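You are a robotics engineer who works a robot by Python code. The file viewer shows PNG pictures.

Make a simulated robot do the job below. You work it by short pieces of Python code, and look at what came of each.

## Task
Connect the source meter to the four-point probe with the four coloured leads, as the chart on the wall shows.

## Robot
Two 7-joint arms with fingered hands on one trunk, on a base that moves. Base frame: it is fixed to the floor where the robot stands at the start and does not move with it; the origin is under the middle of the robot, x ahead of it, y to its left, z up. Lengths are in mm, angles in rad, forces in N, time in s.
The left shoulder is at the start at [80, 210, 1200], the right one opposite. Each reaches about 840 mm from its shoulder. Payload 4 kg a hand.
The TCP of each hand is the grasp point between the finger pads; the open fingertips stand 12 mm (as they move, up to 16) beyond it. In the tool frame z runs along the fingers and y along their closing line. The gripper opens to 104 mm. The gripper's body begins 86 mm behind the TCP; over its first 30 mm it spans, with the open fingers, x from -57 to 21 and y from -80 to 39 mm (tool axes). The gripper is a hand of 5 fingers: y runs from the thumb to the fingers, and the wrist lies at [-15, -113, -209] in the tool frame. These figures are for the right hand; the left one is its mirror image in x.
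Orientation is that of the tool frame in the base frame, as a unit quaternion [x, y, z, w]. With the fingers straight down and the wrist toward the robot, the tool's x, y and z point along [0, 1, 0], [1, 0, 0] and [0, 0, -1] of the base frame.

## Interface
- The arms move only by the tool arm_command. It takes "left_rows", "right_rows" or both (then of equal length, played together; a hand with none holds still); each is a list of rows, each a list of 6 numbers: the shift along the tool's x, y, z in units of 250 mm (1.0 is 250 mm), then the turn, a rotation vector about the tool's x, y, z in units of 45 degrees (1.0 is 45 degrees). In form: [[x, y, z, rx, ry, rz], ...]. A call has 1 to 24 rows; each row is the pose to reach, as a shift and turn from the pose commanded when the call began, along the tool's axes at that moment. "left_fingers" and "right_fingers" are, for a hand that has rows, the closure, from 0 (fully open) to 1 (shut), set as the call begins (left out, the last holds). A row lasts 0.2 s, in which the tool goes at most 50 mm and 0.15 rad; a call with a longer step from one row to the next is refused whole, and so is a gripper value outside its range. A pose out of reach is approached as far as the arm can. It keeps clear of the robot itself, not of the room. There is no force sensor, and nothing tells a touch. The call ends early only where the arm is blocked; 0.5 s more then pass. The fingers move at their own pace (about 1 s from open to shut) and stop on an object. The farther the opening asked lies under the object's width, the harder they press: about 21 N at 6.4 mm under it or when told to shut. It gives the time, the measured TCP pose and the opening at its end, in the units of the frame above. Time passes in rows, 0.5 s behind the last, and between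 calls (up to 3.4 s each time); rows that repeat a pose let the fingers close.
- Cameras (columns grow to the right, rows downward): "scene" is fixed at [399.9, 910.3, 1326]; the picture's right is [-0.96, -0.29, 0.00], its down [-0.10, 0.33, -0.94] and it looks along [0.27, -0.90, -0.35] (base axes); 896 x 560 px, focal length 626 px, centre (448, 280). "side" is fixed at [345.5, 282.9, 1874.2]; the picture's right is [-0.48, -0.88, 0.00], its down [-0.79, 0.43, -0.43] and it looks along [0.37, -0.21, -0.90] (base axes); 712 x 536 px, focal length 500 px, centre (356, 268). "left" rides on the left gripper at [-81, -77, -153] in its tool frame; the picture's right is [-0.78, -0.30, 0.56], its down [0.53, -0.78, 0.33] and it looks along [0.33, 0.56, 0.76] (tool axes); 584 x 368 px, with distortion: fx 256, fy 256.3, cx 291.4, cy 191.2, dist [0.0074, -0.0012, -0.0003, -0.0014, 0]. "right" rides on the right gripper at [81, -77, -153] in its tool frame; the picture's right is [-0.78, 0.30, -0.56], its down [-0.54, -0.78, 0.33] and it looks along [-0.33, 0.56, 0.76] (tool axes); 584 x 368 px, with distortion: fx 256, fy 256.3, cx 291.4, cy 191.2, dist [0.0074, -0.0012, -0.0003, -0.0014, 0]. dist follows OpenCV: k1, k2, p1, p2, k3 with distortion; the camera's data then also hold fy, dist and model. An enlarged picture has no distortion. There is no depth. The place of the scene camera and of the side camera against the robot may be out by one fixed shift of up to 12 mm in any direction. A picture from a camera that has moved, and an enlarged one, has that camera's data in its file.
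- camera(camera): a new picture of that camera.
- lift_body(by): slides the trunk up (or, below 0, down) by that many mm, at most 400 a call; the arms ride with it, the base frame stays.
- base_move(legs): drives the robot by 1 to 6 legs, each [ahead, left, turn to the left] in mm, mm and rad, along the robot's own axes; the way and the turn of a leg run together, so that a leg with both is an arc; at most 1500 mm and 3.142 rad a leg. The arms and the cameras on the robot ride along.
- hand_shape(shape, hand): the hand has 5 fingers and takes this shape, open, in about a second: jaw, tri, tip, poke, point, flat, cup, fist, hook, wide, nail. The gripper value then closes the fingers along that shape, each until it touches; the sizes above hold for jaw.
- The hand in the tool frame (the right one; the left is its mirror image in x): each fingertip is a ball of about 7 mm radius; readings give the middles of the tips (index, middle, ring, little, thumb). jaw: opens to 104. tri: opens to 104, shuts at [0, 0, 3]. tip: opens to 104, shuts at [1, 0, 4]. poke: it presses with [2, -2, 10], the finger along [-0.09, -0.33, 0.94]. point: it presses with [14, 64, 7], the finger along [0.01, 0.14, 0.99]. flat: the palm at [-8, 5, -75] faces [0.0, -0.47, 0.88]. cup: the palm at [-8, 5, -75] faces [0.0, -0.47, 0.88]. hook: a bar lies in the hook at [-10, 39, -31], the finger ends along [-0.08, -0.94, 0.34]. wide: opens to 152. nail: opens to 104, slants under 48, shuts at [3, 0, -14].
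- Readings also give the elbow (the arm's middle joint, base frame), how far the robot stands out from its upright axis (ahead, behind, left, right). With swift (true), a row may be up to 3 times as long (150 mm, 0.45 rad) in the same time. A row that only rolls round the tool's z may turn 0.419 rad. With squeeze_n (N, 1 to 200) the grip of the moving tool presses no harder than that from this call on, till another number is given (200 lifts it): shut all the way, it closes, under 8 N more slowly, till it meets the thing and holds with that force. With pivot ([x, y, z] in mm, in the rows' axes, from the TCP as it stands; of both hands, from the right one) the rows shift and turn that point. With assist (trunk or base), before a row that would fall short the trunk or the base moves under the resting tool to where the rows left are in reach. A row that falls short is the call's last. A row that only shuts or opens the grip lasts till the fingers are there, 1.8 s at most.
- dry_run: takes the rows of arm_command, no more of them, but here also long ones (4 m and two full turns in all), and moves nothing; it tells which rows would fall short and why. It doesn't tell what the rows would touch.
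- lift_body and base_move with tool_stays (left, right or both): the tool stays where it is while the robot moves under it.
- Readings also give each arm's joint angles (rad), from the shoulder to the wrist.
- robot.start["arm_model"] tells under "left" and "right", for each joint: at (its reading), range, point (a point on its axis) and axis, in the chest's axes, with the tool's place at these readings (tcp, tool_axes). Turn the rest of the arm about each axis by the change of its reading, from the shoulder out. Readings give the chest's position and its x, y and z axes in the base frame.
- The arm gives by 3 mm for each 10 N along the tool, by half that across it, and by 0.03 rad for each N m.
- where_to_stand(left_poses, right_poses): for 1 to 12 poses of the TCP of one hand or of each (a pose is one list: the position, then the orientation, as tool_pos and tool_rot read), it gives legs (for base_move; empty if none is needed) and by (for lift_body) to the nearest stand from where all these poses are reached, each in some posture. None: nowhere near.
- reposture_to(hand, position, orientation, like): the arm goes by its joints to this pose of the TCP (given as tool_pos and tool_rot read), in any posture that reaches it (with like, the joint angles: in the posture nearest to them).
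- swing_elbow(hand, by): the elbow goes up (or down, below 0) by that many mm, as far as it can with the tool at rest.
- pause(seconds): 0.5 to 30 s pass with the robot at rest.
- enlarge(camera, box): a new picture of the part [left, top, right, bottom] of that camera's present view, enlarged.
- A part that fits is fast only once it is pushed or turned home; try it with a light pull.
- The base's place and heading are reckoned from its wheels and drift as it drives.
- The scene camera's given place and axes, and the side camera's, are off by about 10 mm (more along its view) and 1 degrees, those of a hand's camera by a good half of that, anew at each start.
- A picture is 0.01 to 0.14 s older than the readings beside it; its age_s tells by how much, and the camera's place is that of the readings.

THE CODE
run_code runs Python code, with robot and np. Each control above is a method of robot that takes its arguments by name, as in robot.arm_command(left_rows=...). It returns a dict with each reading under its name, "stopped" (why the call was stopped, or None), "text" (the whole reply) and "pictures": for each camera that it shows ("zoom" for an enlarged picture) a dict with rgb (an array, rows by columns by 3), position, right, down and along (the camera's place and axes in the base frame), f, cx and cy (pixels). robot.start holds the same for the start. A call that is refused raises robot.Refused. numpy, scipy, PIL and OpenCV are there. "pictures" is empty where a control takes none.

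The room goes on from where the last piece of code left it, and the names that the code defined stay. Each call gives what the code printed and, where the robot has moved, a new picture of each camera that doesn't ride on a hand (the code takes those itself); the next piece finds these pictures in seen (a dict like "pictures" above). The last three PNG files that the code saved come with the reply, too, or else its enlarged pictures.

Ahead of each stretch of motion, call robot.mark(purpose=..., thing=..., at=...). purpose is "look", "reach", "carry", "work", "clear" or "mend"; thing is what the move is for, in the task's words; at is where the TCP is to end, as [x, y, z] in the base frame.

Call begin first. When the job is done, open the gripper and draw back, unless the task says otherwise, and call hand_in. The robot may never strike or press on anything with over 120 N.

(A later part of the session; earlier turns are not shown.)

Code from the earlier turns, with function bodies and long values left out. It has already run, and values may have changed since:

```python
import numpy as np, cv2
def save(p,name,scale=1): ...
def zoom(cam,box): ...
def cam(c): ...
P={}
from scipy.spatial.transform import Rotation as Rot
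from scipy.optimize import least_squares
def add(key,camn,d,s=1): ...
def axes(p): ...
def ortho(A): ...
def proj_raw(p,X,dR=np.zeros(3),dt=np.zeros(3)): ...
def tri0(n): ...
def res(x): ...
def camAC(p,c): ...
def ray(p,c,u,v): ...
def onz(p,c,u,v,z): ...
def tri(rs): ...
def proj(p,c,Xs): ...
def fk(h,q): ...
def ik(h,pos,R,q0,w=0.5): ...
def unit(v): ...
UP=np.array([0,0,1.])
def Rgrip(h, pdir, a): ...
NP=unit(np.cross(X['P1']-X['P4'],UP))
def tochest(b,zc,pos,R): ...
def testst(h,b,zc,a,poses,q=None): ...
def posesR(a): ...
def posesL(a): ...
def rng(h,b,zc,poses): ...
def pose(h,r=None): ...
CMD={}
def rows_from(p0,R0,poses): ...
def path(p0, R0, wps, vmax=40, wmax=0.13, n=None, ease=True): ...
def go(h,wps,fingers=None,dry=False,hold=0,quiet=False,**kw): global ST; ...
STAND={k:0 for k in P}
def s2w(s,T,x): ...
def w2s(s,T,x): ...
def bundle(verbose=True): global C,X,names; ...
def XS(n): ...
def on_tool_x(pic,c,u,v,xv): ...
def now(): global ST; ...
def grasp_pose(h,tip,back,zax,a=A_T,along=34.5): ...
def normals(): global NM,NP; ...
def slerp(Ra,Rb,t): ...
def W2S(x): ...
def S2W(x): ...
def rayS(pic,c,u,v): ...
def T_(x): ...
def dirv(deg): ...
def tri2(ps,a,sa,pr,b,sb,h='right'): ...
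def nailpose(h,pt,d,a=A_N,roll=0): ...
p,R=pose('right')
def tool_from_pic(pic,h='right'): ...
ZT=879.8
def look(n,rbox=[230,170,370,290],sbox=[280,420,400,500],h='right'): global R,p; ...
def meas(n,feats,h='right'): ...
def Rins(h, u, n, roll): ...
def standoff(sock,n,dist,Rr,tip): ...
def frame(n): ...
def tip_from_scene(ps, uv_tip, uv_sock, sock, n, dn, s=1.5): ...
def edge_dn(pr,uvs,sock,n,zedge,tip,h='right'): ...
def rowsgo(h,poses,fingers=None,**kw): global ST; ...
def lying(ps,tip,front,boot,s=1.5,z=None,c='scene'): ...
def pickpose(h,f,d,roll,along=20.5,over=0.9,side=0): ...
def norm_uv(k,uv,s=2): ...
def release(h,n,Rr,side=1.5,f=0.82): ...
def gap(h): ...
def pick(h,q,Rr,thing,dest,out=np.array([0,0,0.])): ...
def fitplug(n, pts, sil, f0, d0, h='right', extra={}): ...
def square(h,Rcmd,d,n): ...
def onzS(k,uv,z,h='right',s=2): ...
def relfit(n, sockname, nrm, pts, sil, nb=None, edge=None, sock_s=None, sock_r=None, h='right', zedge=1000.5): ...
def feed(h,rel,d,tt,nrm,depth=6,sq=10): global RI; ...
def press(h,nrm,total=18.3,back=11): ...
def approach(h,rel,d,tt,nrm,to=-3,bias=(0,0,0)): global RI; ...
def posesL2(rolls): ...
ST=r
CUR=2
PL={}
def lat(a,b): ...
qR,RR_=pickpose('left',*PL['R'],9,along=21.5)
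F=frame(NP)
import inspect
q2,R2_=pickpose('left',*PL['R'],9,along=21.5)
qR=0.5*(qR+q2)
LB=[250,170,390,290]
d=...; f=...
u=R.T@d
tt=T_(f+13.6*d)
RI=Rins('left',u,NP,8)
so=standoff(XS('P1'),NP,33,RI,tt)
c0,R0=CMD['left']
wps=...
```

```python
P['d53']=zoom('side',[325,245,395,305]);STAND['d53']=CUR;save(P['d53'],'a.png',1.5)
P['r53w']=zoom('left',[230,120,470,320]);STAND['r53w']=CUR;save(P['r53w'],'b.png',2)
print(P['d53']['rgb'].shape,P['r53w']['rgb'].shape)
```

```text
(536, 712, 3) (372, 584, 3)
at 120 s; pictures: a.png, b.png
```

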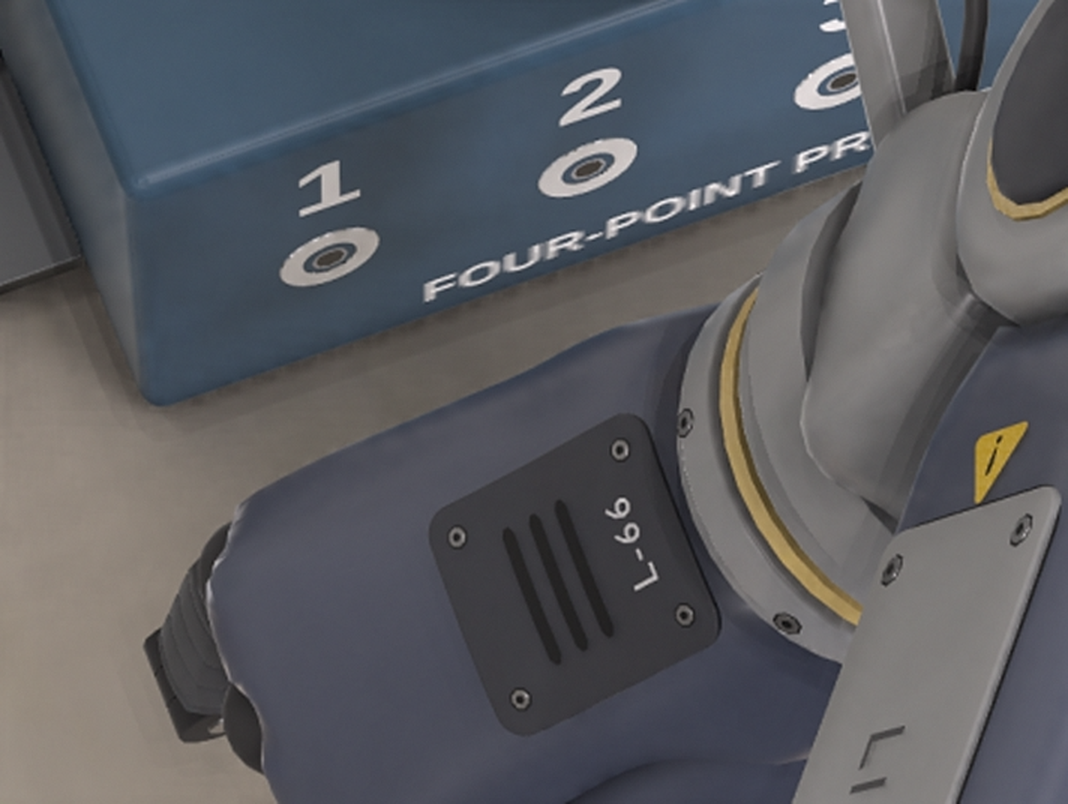

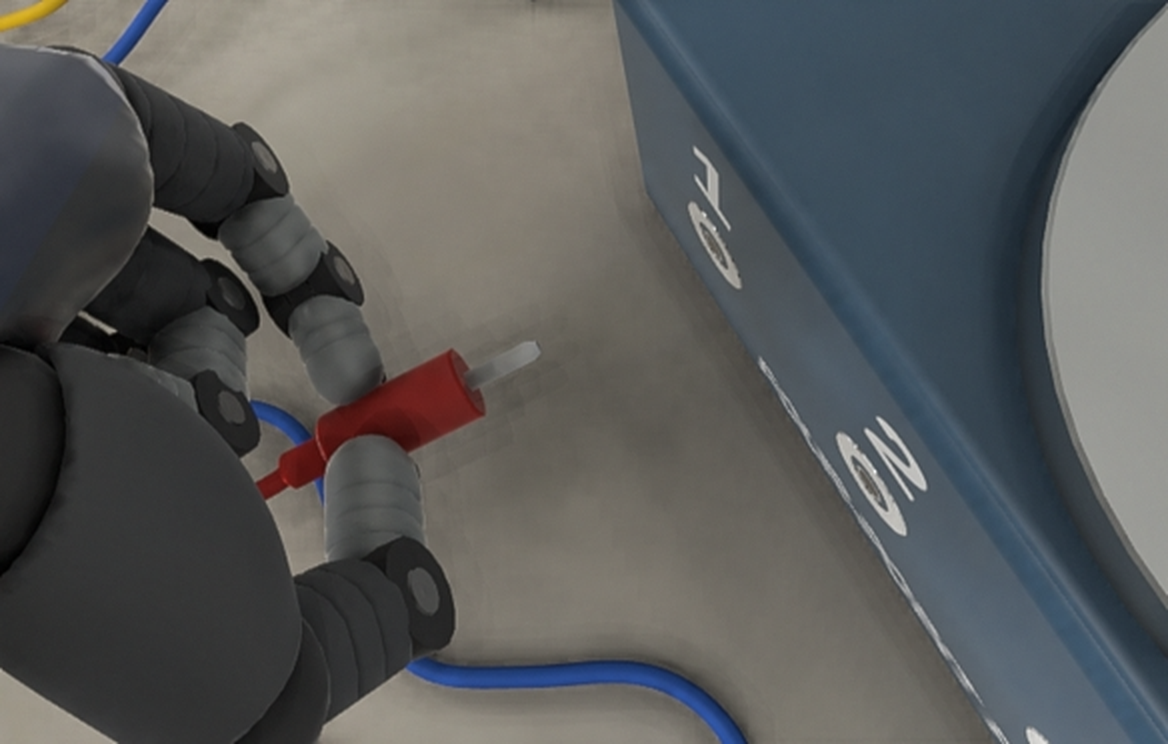

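```python
import cv2
from PIL import Image
def prj(key,c,Xs):
    Xs=np.atleast_2d(Xs)
    if c in('scene','side'): Xs=np.array([S2W(x) for x in Xs])
    return proj(P[key],c,Xs)
def plugpts(f,d):
    e1=unit(np.cross(d,UP));e2=np.cross(e1,d);an=np.linspace(0,2*np.pi,48)
    return [np.array([f+a*d+r*(np.cos(t)*e1+np.sin(t)*e2) for t in an]) for a,r in [(13.6,1.0),(12,2),(0,2),(0,6.45),(-28,6.45),(-28,3.6),(-38.6,3.6)]]
def overlay(key,c,plugs,name,s,off=np.zeros(3),crop=None):
    im=cv2.resize(P[key]['rgb'],None,fx=s,fy=s,interpolation=cv2.INTER_CUBIC).copy()
    for f,d in plugs:
        for ring in plugpts(f,d):
            uv=prj(key,c,ring-off)*s
            cv2.polylines(im,[np.round(uv*16).astype(np.int32)],True,(0,255,0),1,cv2.LINE_AA,4)
    if crop: im=im[crop[1]:crop[3],crop[0]:crop[2]]
    Image.fromarray(im).save(name)
tip=p+R@tt;dd=R@u
print(tip,F@(tip-XS('P1')),prj('s53','scene',[tip,tip-13.6*dd,tip-41.6*dd,tip-52*dd,XS('P1'),XS('P2')])*1.5)
print(prj('r53','left',[tip,tip-13.6*dd,tip-52*dd,XS('P1')])*2, prj('r53w','left',[XS('P1'),XS('P2')])*2)
overlay('s53','scene',[(tip-13.6*dd,dd)],'a.png',1.5)
overlay('r53','left',[(tip-13.6*dd,dd)],'b.png',2)
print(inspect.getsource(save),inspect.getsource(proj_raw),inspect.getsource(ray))
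```

```text
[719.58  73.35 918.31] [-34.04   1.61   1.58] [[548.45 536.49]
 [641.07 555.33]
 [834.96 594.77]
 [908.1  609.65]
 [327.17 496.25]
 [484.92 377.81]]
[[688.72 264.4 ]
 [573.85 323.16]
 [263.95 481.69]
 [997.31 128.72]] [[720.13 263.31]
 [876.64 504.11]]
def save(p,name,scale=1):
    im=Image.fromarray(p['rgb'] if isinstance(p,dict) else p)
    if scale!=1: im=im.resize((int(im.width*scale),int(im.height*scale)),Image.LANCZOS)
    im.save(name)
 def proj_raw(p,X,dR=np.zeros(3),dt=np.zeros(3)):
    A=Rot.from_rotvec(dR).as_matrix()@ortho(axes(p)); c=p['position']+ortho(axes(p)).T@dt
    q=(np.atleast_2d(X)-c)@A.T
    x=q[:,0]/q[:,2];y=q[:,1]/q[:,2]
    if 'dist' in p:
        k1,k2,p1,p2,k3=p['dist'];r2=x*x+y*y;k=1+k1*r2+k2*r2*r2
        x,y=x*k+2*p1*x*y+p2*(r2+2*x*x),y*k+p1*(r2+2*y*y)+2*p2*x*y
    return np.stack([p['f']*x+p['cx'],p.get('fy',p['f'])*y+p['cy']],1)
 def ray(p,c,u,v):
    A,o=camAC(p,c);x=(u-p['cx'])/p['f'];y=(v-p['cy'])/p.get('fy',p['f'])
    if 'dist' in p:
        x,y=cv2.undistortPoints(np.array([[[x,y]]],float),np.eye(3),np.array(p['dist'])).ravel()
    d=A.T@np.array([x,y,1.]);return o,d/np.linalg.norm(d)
at 120 s; pictures: a.png, b.png
```

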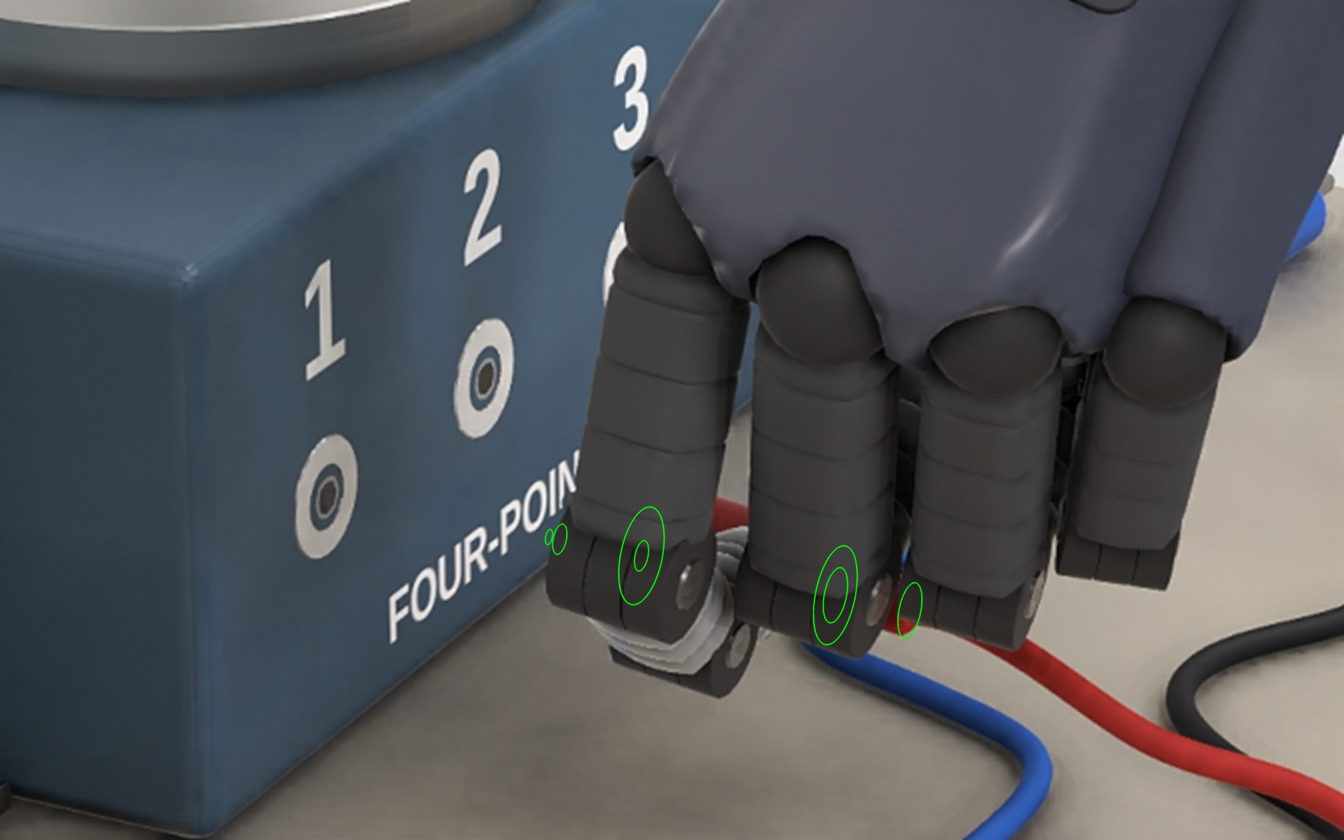

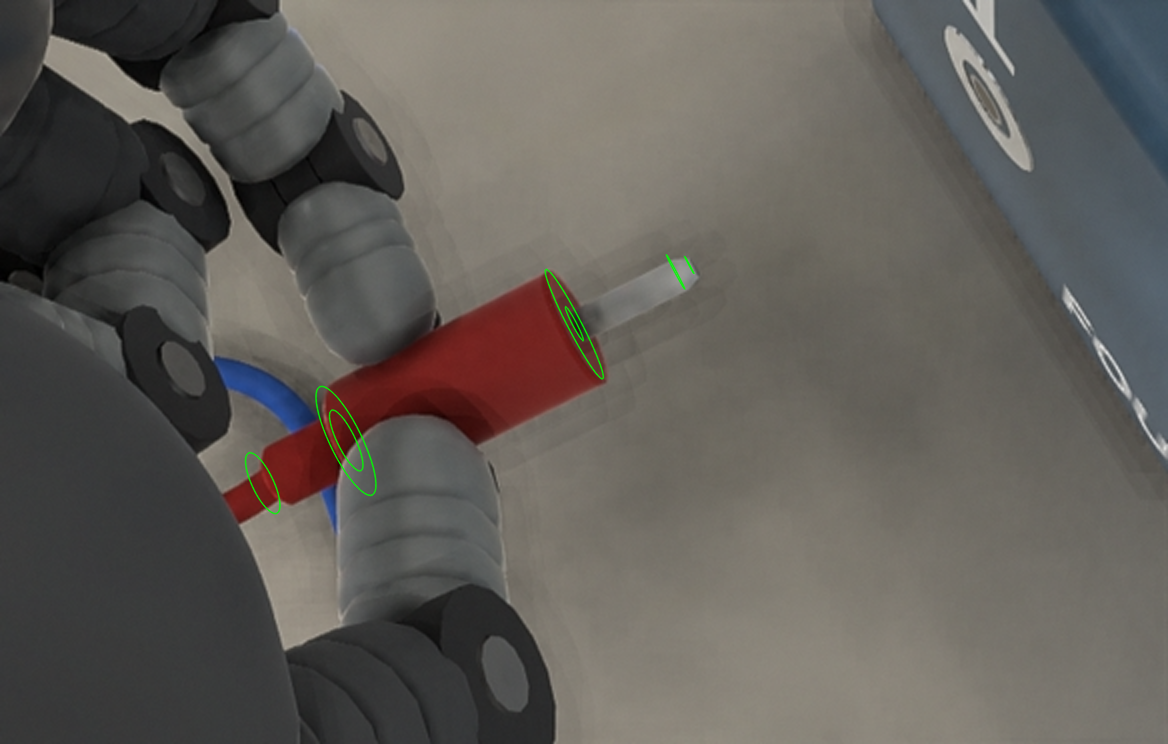

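```python
P['s53z']=zoom('scene',[405,308,445,335]);STAND['s53z']=CUR;save(P['s53z'],'a.png',1.5)
P['r53z']=zoom('left',[272,194,342,238]);STAND['r53z']=CUR;save(P['r53z'],'b.png',2)
print(P['s53z']['rgb'].shape,P['r53z']['rgb'].shape,P['r53z']['f'],P['r53']['f'])
```

```text
(560, 896, 3) (372, 584, 3) 2133.1 795.6
at 120 s; pictures: a.png, b.png
```

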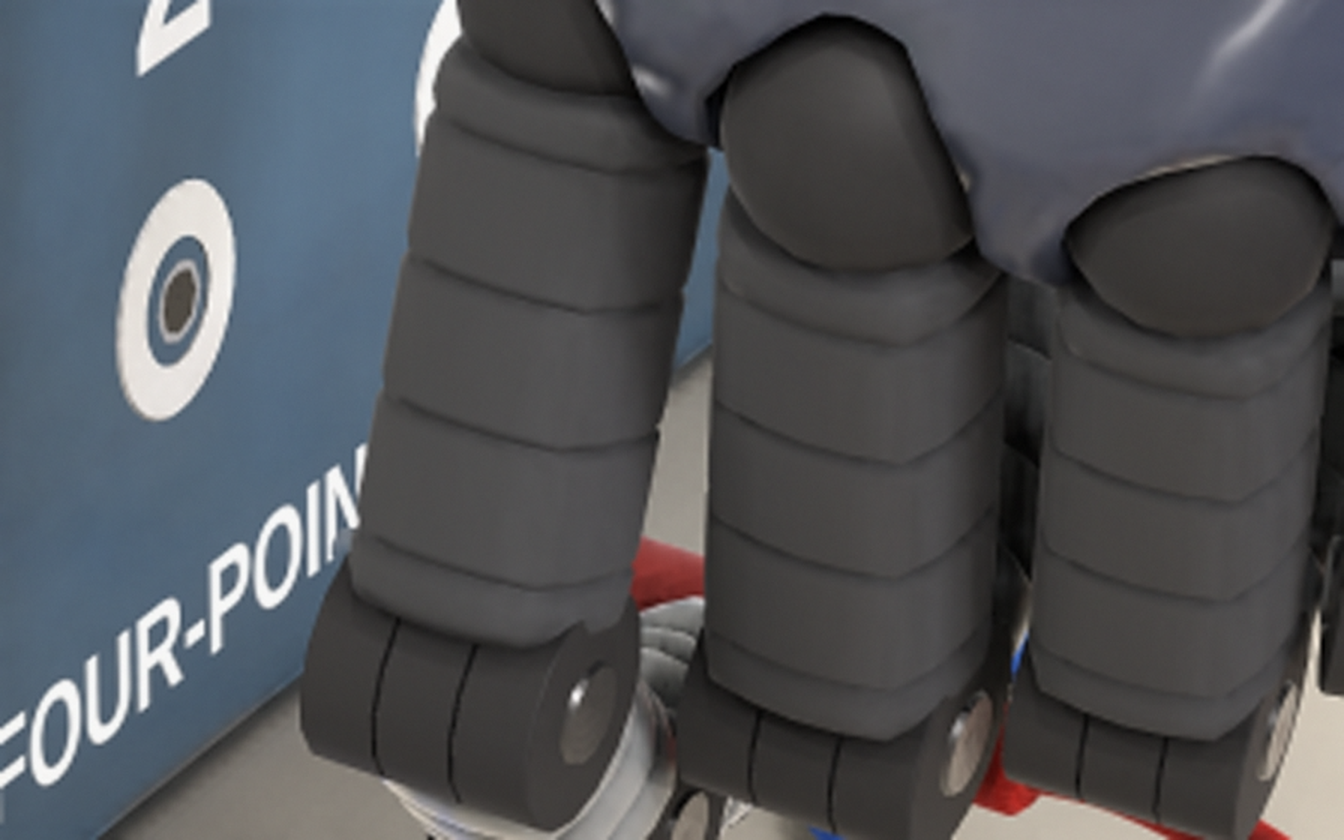

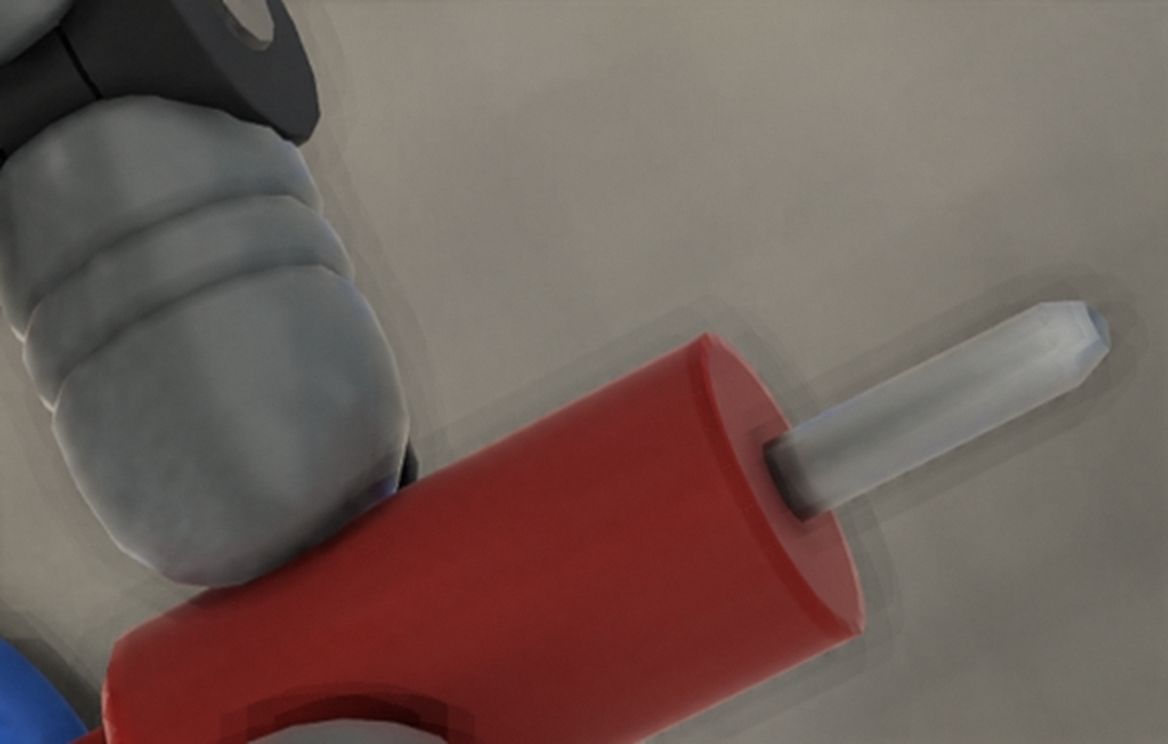

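```python
RAD={'sil':6.45,'pin':2.0,'bsil':3.3}
def fit2(obs,sock,h='left',x0=None,sig_off=3.0,prior_u=None,prior_tt=None,show=True):
    # obs: (picture key, scale, kind, uv, sigma mm); hand camera's place free, anchored by the sockets it sees
    Fm=frame(NP);S=XS(sock);AX={'tip':13.6,'front':0,'rear':-28,'boot':-38.4}
    cm=lambda k:{'s':'scene','d':'side'}.get(k[0],h)
    rays=[rayS(P[k],cm(k),uv[0]/s,uv[1]/s) for k,s,_,uv,_ in obs]
    def res(x):
        d=unit(Fm.T@[1,x[3],x[4]]);f=S+Fm.T@x[:3]-13.6*d;o=[];dR=Rot.from_rotvec(x[8:11]).as_matrix()
        for (k,s,kind,uv,sg),(a,v) in zip(obs,rays):
            if cm(k)==h: a=a+x[5:8];v=dR@v
            elif cm(k)=='scene': a=a+x[12:15]
            else: a=a+x[15:18]
            if kind in AX:
                q=f+AX[kind]*d;e=(q-a)-v*((q-a)@v);o+=list((e-0.5*d*(e@d))/sg)
            elif kind in RAD: o.append((abs((a-f)@unit(np.cross(v,d)))-RAD[kind])/sg)
            elif kind=='rim':
                q=a+v*((f-a)@d)/(v@d)-f;n_=unit(np.cross(np.cross(d,q),v));qq=unit(q)*x[11]
                o.append((q-qq)@n_/sg)
            elif kind[0]=='P':
                q=XS(kind[:2])-(float(kind[3:]) if len(kind)>2 else 0)*NP;e=(q-a)-v*((q-a)@v);o+=list(e/sg)
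            elif kind[0]=='N':   # outline of a seated neighbour
                o.append((abs((a-XS('P'+kind[1]))@unit(np.cross(v,NP)))-6.45)/sg)
        o+=list(x[5:8]/sig_off)+list(x[8:11]/0.005)+[(x[11]-5.95)/.15]+list(x[12:18]/0.7)
        if prior_u is not None: o+=list((R.T@d-prior_u[0])/prior_u[1])
        if prior_tt is not None:
            c=P[[k for k,*_ in obs if cm(k)==h][0]]['position'];o+=list((R.T@(dR.T@(S+Fm.T@x[:3]-x[5:8]-c)+c-p)-prior_tt[0])/prior_tt[1])
        return np.array(o)
    xx=np.zeros(18);xx[:3]=x0 if x0 is not None else [-5,0,0];xx[11]=5.95
    s=least_squares(res,xx,x_scale=np.r_[1,1,1,.02,.02,1,1,1,.005,.005,.005,np.ones(7)]);x=s.x;d=unit(Fm.T@[1,x[3],x[4]]);sd=np.sqrt(np.diag(np.linalg.inv(s.jac.T@s.jac)))
    dR=Rot.from_rotvec(x[8:11]).as_matrix();c=P[[k for k,*_ in obs if cm(k)==h][0]]['position']
    tt=R.T@(dR.T@(S+Fm.T@x[:3]-x[5:8]-c)+c-p)
    if show: print('rms %.2f'%np.sqrt(np.mean(s.fun**2)),'tip (n,t,z)',x[:3],'+-',sd[:3],'yaw,pitch',np.degrees(x[3:5]),'+-',np.degrees(sd[3:5]),'cam off',x[5:8],np.degrees(x[8:11]),'rim',x[11].round(2),'tool tip',tt,'u',(R.T@d).round(3).tolist(),'max res',np.abs(s.fun).max().round(1))
    return x[:3],d,tt
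hand53=[('r53z',2,'tip',(1098,323),.15),('r53z',2,'front',(786,482),.15),('r53',2,'boot',(274,477),.3),
 ('r53z',2,'sil',(560,406),.08),('r53z',2,'sil',(670,350),.08),('r53z',2,'sil',(660,735),.08),('r53z',2,'sil',(820,656),.08),('r53z',2,'sil',(150,622),.1),
 ('r53z',2,'rim',(710,334),.1),('r53z',2,'rim',(862,629),.1),('r53z',2,'rim',(762,386),.08),('r53z',2,'rim',(851,551),.08),('r53z',2,'rim',(722,410),.1),('r53z',2,'rim',(755,492),.1),('r53z',2,'rim',(805,580),.1),
 ('r53',2,'P1',(987,98),.15),('r53w',2,'P2',(870,483),.25)]
scene53=[('s53',1.5,'P1',(327,497),.15),('s53',1.5,'P2',(485,378),.15),('s53z',1.5,'sil',(672,546),.15),('s53z',1.5,'bsil',(992,808),.4)]
rel,d,tt=fit2(hand53+scene53,'P1',x0=[-33,0,3])
rel,d,tt=fit2(hand53+scene53+[('s53z',1.5,'tip',(335,544),.3)],'P1',x0=[-33,0,3])
_=fit2(hand53,'P1',x0=[-33,0,3])
```

```text
rms 0.57 tip (n,t,z) [-33.73  -3.22   4.6 ] +- [0.24 0.2  0.29] yaw,pitch [-1.74  4.7 ] +- [0.31 0.46] cam off [-1.1  -2.39 -2.15] [-0.08 -0.09 -0.09] rim 6.22 tool tip [-37.93  -2.52  -3.58] u [-0.991, -0.017, 0.135] max res 1.8
rms 0.56 tip (n,t,z) [-33.73  -3.25   4.7 ] +- [0.22 0.2  0.24] yaw,pitch [-1.79  4.85] +- [0.3 0.4] cam off [-1.21 -2.37 -2.13] [-0.09 -0.12 -0.1 ] rim 6.21 tool tip [-37.95  -2.56  -3.66] u [-0.991, -0.019, 0.133] max res 1.8
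rms 0.57 tip (n,t,z) [-33.81  -3.61   6.04] +- [0.25 0.4  1.34] yaw,pitch [-1.59  4.39] +- [0.33 0.53] cam off [-0.91 -2.65 -1.21] [-0.07  0.03 -0.04] rim 6.21 tool tip [-38.11  -2.72  -4.01] u [-0.99, -0.014, 0.14] max res 1.8
at 120 s; pictures: none, as the robot has not moved
```

```python
robot.mark(purpose='carry',thing='red lead, probe end',at=[float(x) for x in XS('P1')-41*NP])
approach('left',rel,d,tt,NP,to=-3,bias=(0,0,.3))
def look2(n,sbox,h='left'):
    global p,R
    for k,c,b in [('r%s'%n,h,[250,170,390,290]),('r%sz'%n,h,[278,188,358,238]),('r%sw'%n,h,[230,120,470,320]),('s%s'%n,'scene',sbox)]:
        P[k]=zoom(c,b);STAND[k]=CUR
    save(P['r%s'%n],'a.png',2);save(P['r%sz'%n],'b.png',2);save(P['s%s'%n],'c.png',1.5)
    p,R=tool_from_pic(P['r%s'%n],h);print('tool',p,'-cmd',p-CMD[h][0],np.degrees(Rot.from_matrix(R@CMD[h][1].T).as_rotvec()),'gap',gap(h))
look2(54,[378,303,442,343])
```

```text
rows 4 pos [713.5  73.9 909.4] err [-1.48 -0.17  0.65] rot err deg [0.14 0.37 0.15] open 6.1 tips [-5.0, 9.2, -12.9] [-2.3, -12.5, -14.9] q [0.911, 0.586, -1.216, 1.332, 0.082, -1.803, 2.283] elbow [459.4, 222.0, 1119.1] chest z 1369.2
tool [712.57  75.25 909.4 ] -cmd [-2.41  1.18  0.65] [0.18 0.34 0.12] gap 21.7
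at 121 s; pictures: scene, side, a.png, b.png, c.png
```

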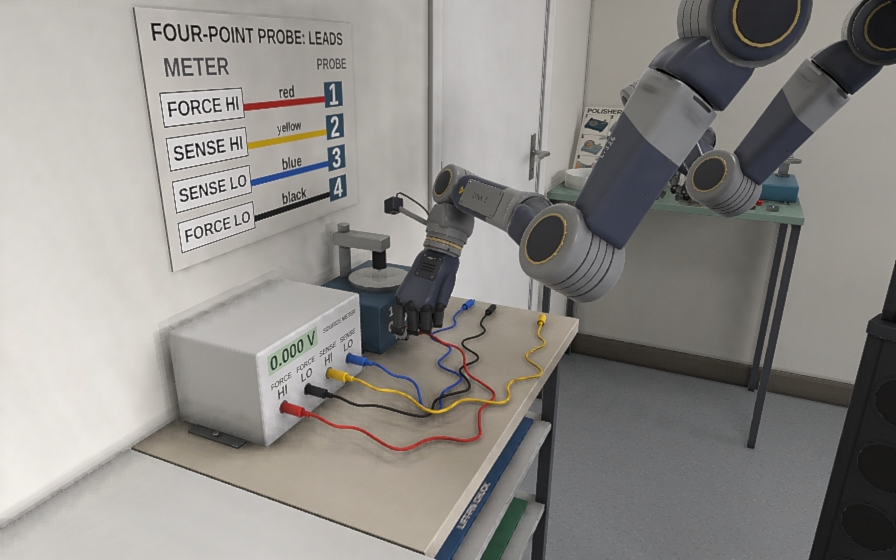

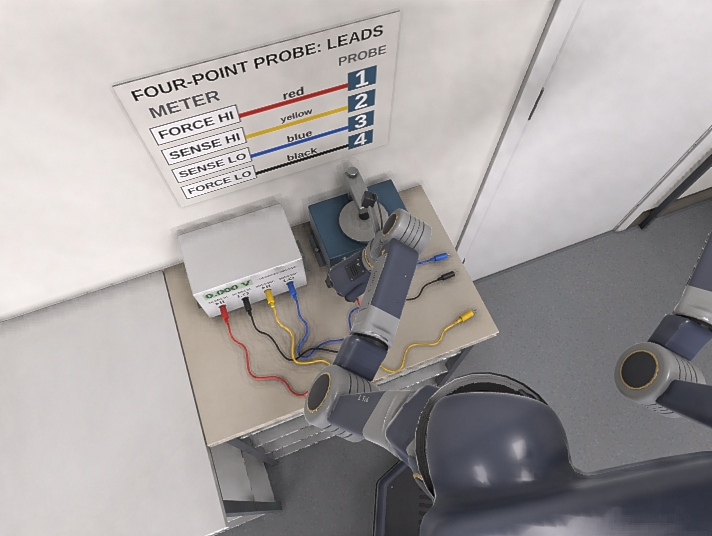

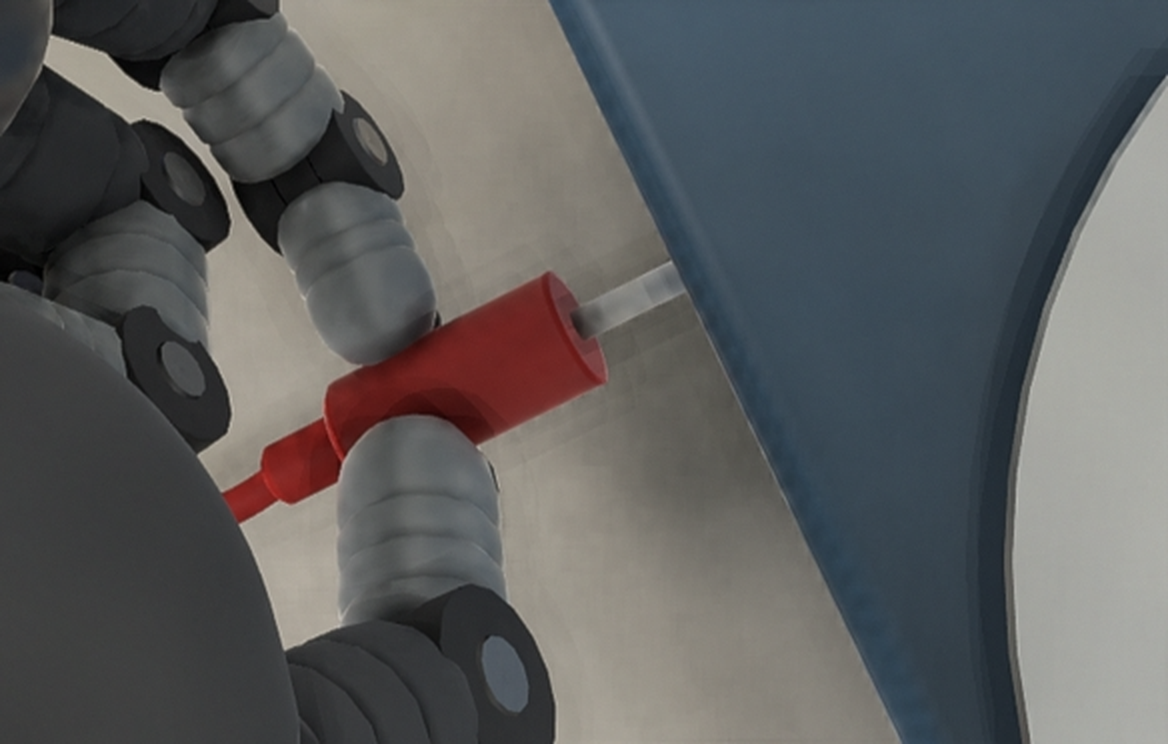

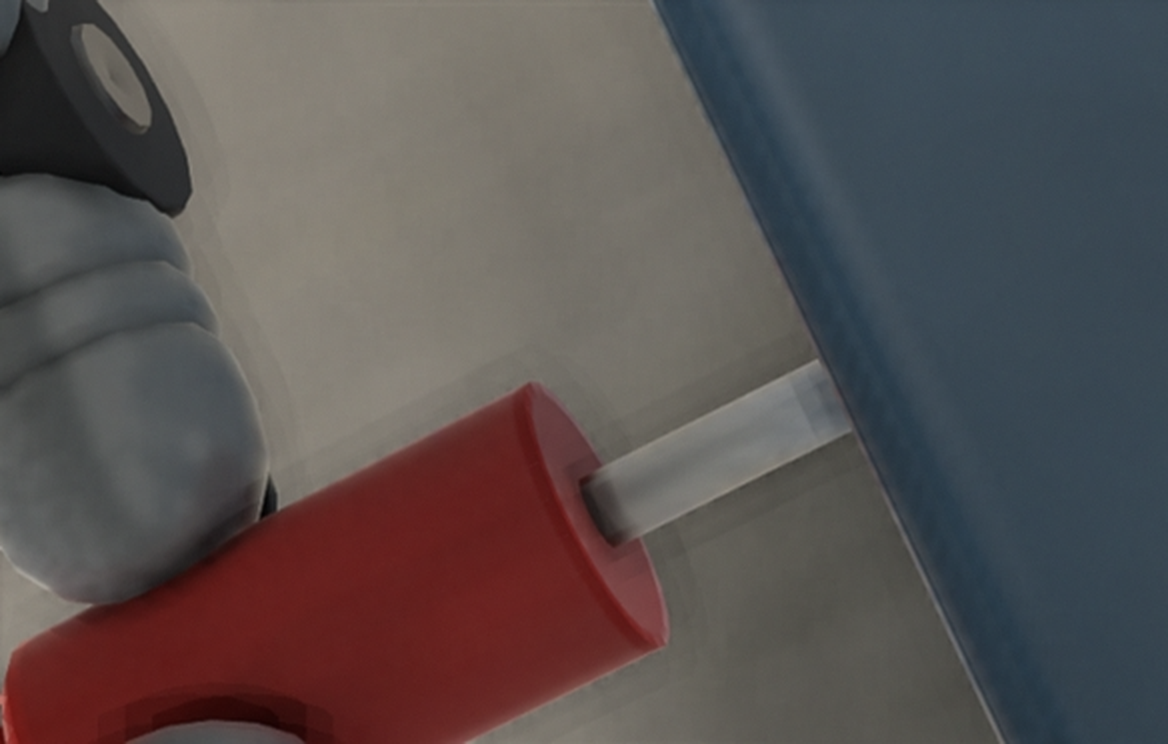

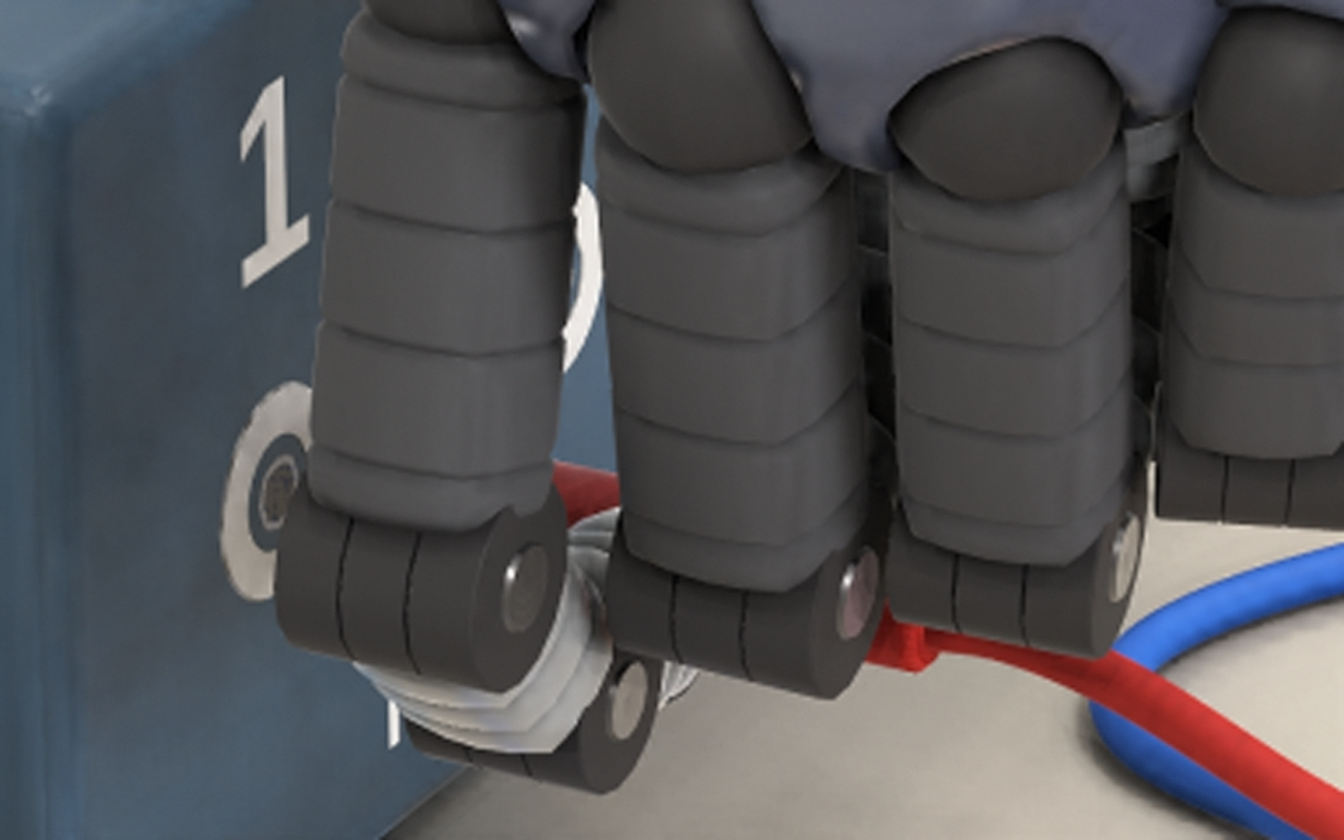

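```python
save(P['r54w'],'a.png',2)
P['r54f']=cam('left');STAND['r54f']=CUR;save(P['r54f'],'b.png',2)
P['s54c']=zoom('scene',[335,245,425,305]);STAND['s54c']=CUR;save(P['s54c'],'c.png',1.5)
```

```text
at 121 s; pictures: a.png, b.png, c.png
```

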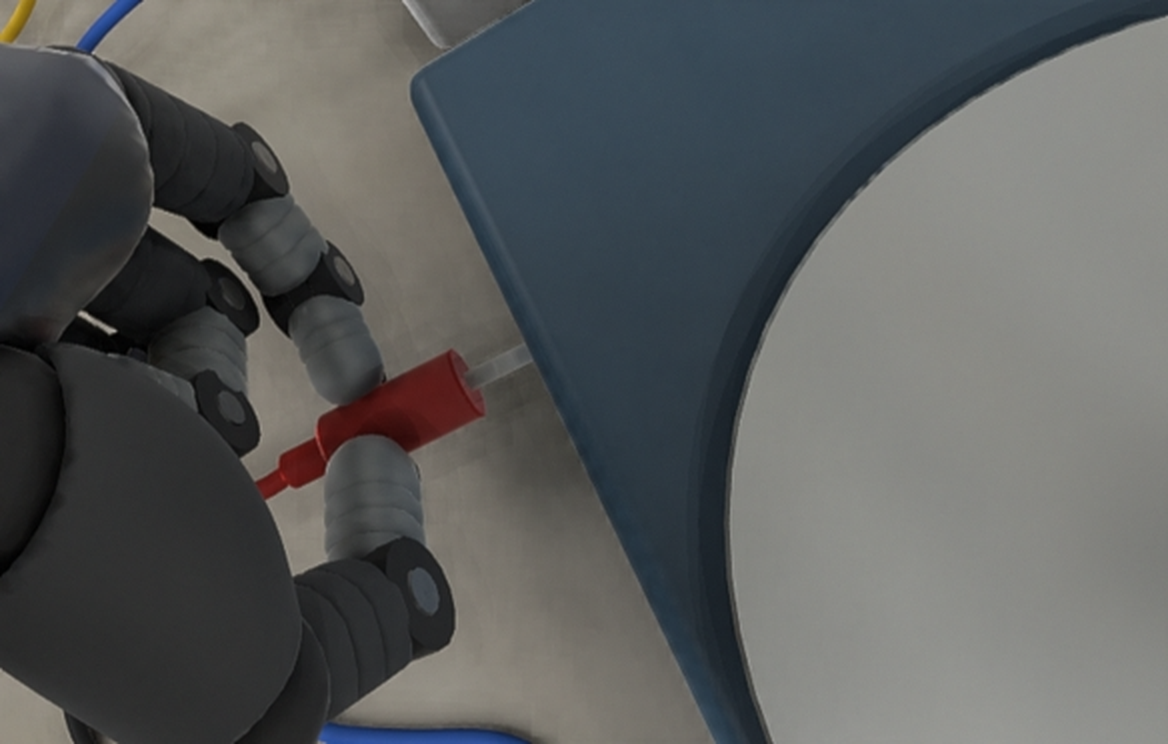

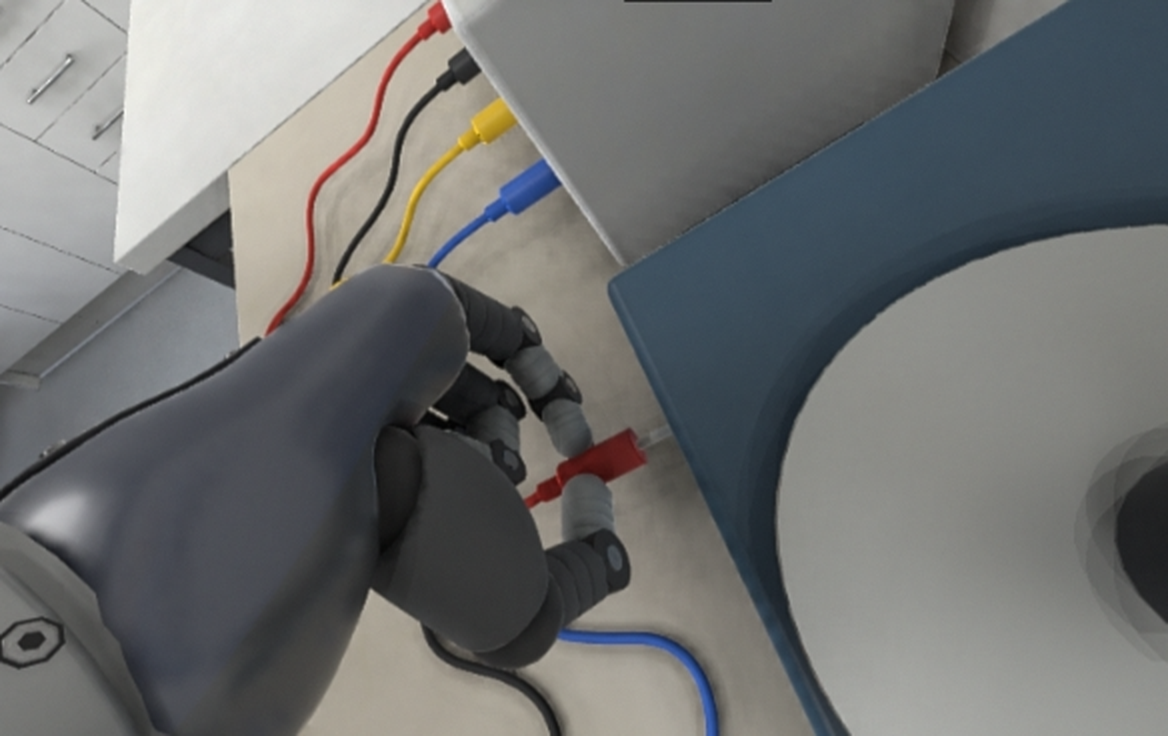

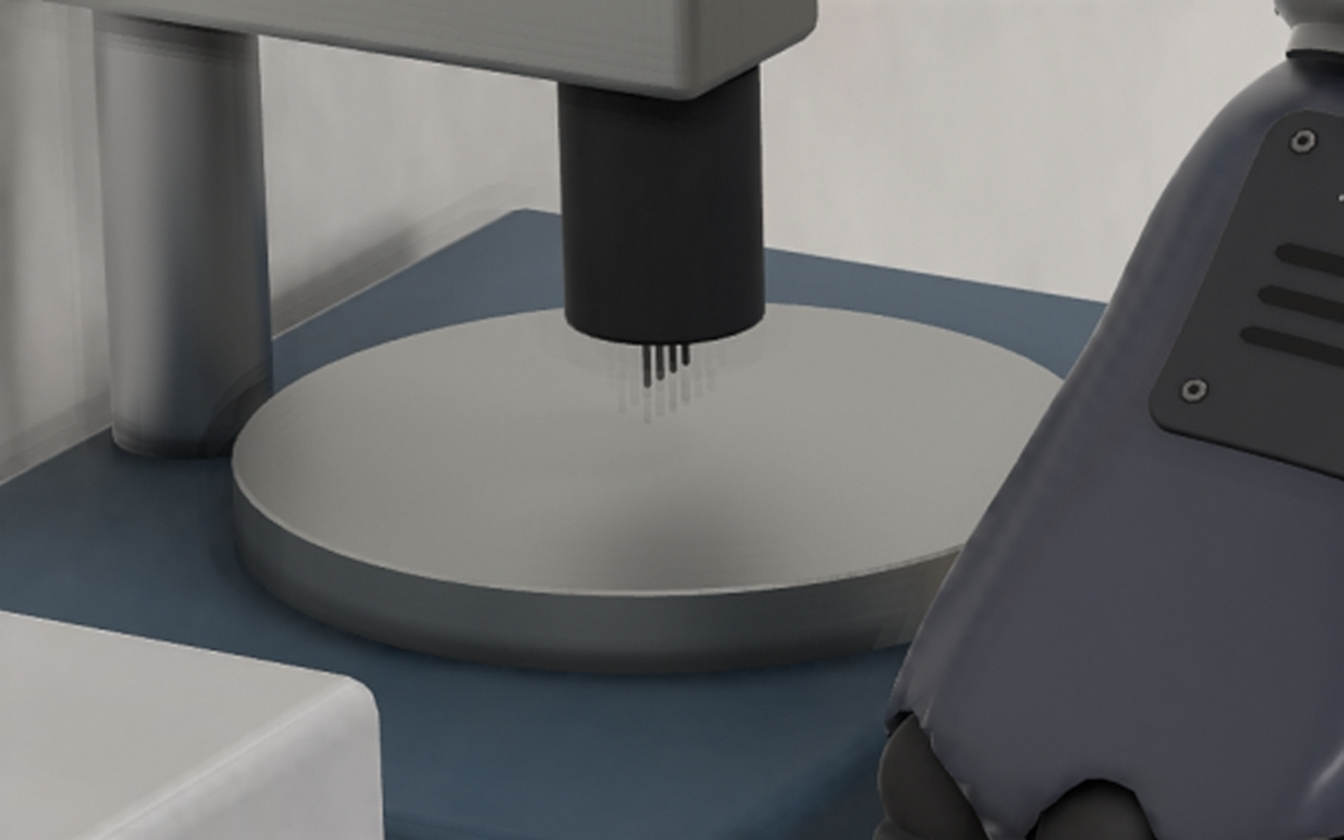

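```python
from scipy import ndimage as ndi
def discpts(key,n=14):
    im=P[key]['rgb'].astype(float);g=ndi.gaussian_filter(im[...,0],.6);H,W=g.shape
    blue=(im[...,2]-im[...,0]>10);thr=0.5*(np.median(g[blue])*.7+np.median(g[H//2-40:H//2+40,-12:]))
    lab,_=ndi.label(g>thr);m=ndi.binary_fill_holes(lab==lab[H//2,W-4])
    c=max(cv2.findContours(m.astype(np.uint8),cv2.RETR_EXTERNAL,cv2.CHAIN_APPROX_NONE)[0],key=len)[:,0].astype(float)
    c=c[(c[:,0]>3)&(c[:,0]<W-4)&(c[:,1]>3)&(c[:,1]<H-4)];ctr=np.array([W+60,H*.6]);out=[]
    for q in c[np.linspace(0,len(c)-1,n).astype(int)]:
        near=c[np.linalg.norm(c-q,axis=1)<9];v=np.linalg.svd(near-near.mean(0))[2][1];v=v if v@(q-ctr)>0 else -v
        s=np.linspace(-4,4,81);pr=ndi.map_coordinates(g,[q[1]+s*v[1],q[0]+s*v[0]],order=1);i=np.argmin(np.gradient(pr));out.append(q+s[i]*v+.5)
    return np.array(out)
DISC=None
def joint(looks,sock,x0tt=(-38,-2.5,-3.6),h='left',disc_prior=None,rel_prior=None,show=True):
    # looks: {id:[(key,scale,kind,uv,sigma)]}; the plug is rigid in the hand over these looks
    Fm=frame(NP);S=XS(sock);AX={'tip':13.6,'front':0,'rear':-28,'boot':-38.4};ids=list(looks);MID=0.5*(XS('P2')+XS('P3'))
    cm=lambda k:{'s':'scene','d':'side'}.get(k[0],h)
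    rays={n:[rayS(P[k],cm(k),uv[0]/s,uv[1]/s) for k,s,_,uv,_ in looks[n]] for n in ids}
    TP={n:tool_from_pic(P['r%s'%n],h)+(P['r%s'%n]['position'],) for n in ids}
    def plug(x,j):
        p_,R_,c=TP[ids[j]];off=x[16+6*j:19+6*j];dR=Rot.from_rotvec(x[19+6*j:22+6*j]).as_matrix()
        return c+off+dR@(p_+R_@x[:3]-c),dR@R_@unit([-1,x[3],x[4]]),off,dR
    def res(x):
        o=[];dc=MID+Fm.T@x[6:9]
        for j,n in enumerate(ids):
            tip,d,off,dR=plug(x,j);f=tip-13.6*d
            for (k,s,kind,uv,sg),(a,v) in zip(looks[n],rays[n]):
                if cm(k)==h: a=a+off;v=dR@v
                elif cm(k)=='scene': a=a+x[10:13]
                else: a=a+x[13:16]
                if kind in AX:
                    q=f+AX[kind]*d;e=(q-a)-v*((q-a)@v);o+=list((e-0.5*d*(e@d))/sg)
                elif kind in RAD: o.append((abs((a-f)@unit(np.cross(v,d)))-RAD[kind])/sg)
                elif kind=='rim':
                    q=a+v*((f-a)@d)/(v@d)-f;n_=unit(np.cross(np.cross(d,q),v));o.append((q-unit(q)*x[5])@n_/sg)
                elif kind=='disc':
                    q=a+v*(dc[2]-a[2])/v[2]-dc;n_=unit(np.cross(np.cross(UP,q),v));o.append((q-unit(q)*x[9])@n_/sg)
                elif kind[0]=='P':
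                    q=XS(kind[:2])-(float(kind[3:]) if len(kind)>2 else 0)*NP;e=(q-a)-v*((q-a)@v);o+=list(e/sg)
                elif kind[0]=='N': o.append((abs((a-XS('P'+kind[1]))@unit(np.cross(v,NP)))-6.45)/sg)
            o+=list(off/3.)+list(x[19+6*j:22+6*j]/.005)
            if j: o+=list((off-x[16:19])/1.3)+list((x[19+6*j:22+6*j]-x[19:22])/.002)
        o+=[(x[5]-6.2)/.1]+list(x[10:16]/.7)+list((x[:3]-x0tt)/3)
        dp=disc_prior if disc_prior is not None else (np.array([60,0,55,52.]),np.array([20,1,20,10.]))
        return np.r_[o,(x[6:10]-dp[0])/dp[1]]
    xx=np.zeros(16+6*len(ids));xx[:3]=x0tt;xx[4]=.13;xx[5]=6.2;xx[6:10]=disc_prior[0] if disc_prior is not None else [60,0,55,52]
    s=least_squares(res,xx,x_scale='jac');x=s.x;cov=np.linalg.inv(s.jac.T@s.jac)
    for j,n in enumerate(ids):
        g=lambda x:np.r_[Fm@(plug(x,j)[0]-S),np.degrees((Fm@plug(x,j)[1])[1:])];J=np.array([(g(x+1e-5*e)-g(x))/1e-5 for e in np.eye(len(x))]).T;sd=np.sqrt(np.diag(J@cov@J.T))
        if show: print(n,'tip (n,t,z), yaw,pitch',g(x),'+-',sd,'cam off',x[16+6*j:19+6*j],np.degrees(x[19+6*j:22+6*j]))
    if show: print('rms %.2f max %.1f'%(np.sqrt(np.mean(s.fun**2)),np.abs(s.fun).max()),'tool tip',x[:3],'u',unit([-1,x[3],x[4]]).round(3).tolist(),'disc',x[6:10],'+-',np.sqrt(np.diag(cov))[6:10])
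    global JX;JX=x
    tip,d,_,_=plug(x,len(ids)-1);return Fm@(tip-S),d,x[:3].copy()
D=lambda key,sg=.15:[(key,1,'disc',uv,sg) for uv in discpts(key)]
sdisc=[('s54c',1.5,'disc',uv,.2) for uv in [(232,462),(260,408),(330,362),(450,322),(550,308),(800,305),(920,322),(1030,360),(940,552),(820,580),(650,594),(480,583),(340,548),(262,510)]]
o54=[('s54',1.5,'P1',(279,492),.15),('s54',1.5,'sil',(585,468),.15),('s54',1.5,'bsil',(893,667),.3)]+D('r54w')+sdisc
print(discpts('r53w')[::3]*2,discpts('r54w')[::3]*2)
rel,d,tt=joint({53:hand53+scene53+[('s53z',1.5,'tip',(335,544),.3)]+D('r53w'),54:o54},'P1')
```

```text
[[1157.16   13.16]
 [1067.34  146.3 ]
 [1042.    281.  ]
 [1063.3   415.58]
 [1133.18  546.64]] [[1158.95   18.81]
 [ 963.11  107.17]
 [ 792.9   273.83]
 [ 732.8   470.98]
 [ 749.19  668.95]]
53 tip (n,t,z), yaw,pitch [-34.26  -3.15   4.78  -1.89   4.98] +- [0.18 0.18 0.21 0.25 0.33] cam off [-2.11 -2.89 -0.25] [-0.05 -0.31 -0.13]
54 tip (n,t,z), yaw,pitch [-3.75  0.13 -0.07 -0.   -0.06] +- [0.23 0.24 0.24 0.26 0.33] cam off [-0.76 -2.41  0.52] [-0.04 -0.36 -0.14]
rms 0.84 max 2.6 tool tip [-37.33  -1.78  -2.02] u [-0.991, -0.018, 0.136] disc [58.27  0.25 54.19 51.95] +- [0.17 0.28 0.16 0.12]
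at 121 s; pictures: none, as the robot has not moved
```

```python
DISC=(JX[6:10].copy(),np.array([.2,.25,.2,.12]))
robot.mark(purpose='work',thing='red lead, probe end into socket 1',at=[float(x) for x in CMD['left'][0]+20*NP])
feed('left',rel,d,tt,NP)
look2(55,[378,303,442,343])
```

```text
pos [721.1, 72.7, 909.8] err [-3.54  0.01  1.02] open 6.0 tips [-5.0, 9.2, -12.9] [-3.9, -12.5, -14.9]
tool [721.52  73.66 909.66] -cmd [-3.12  0.97  0.87] [0.24 0.4  0.16] gap 21.7
at 122 s; pictures: scene, side, a.png, b.png, c.png
```

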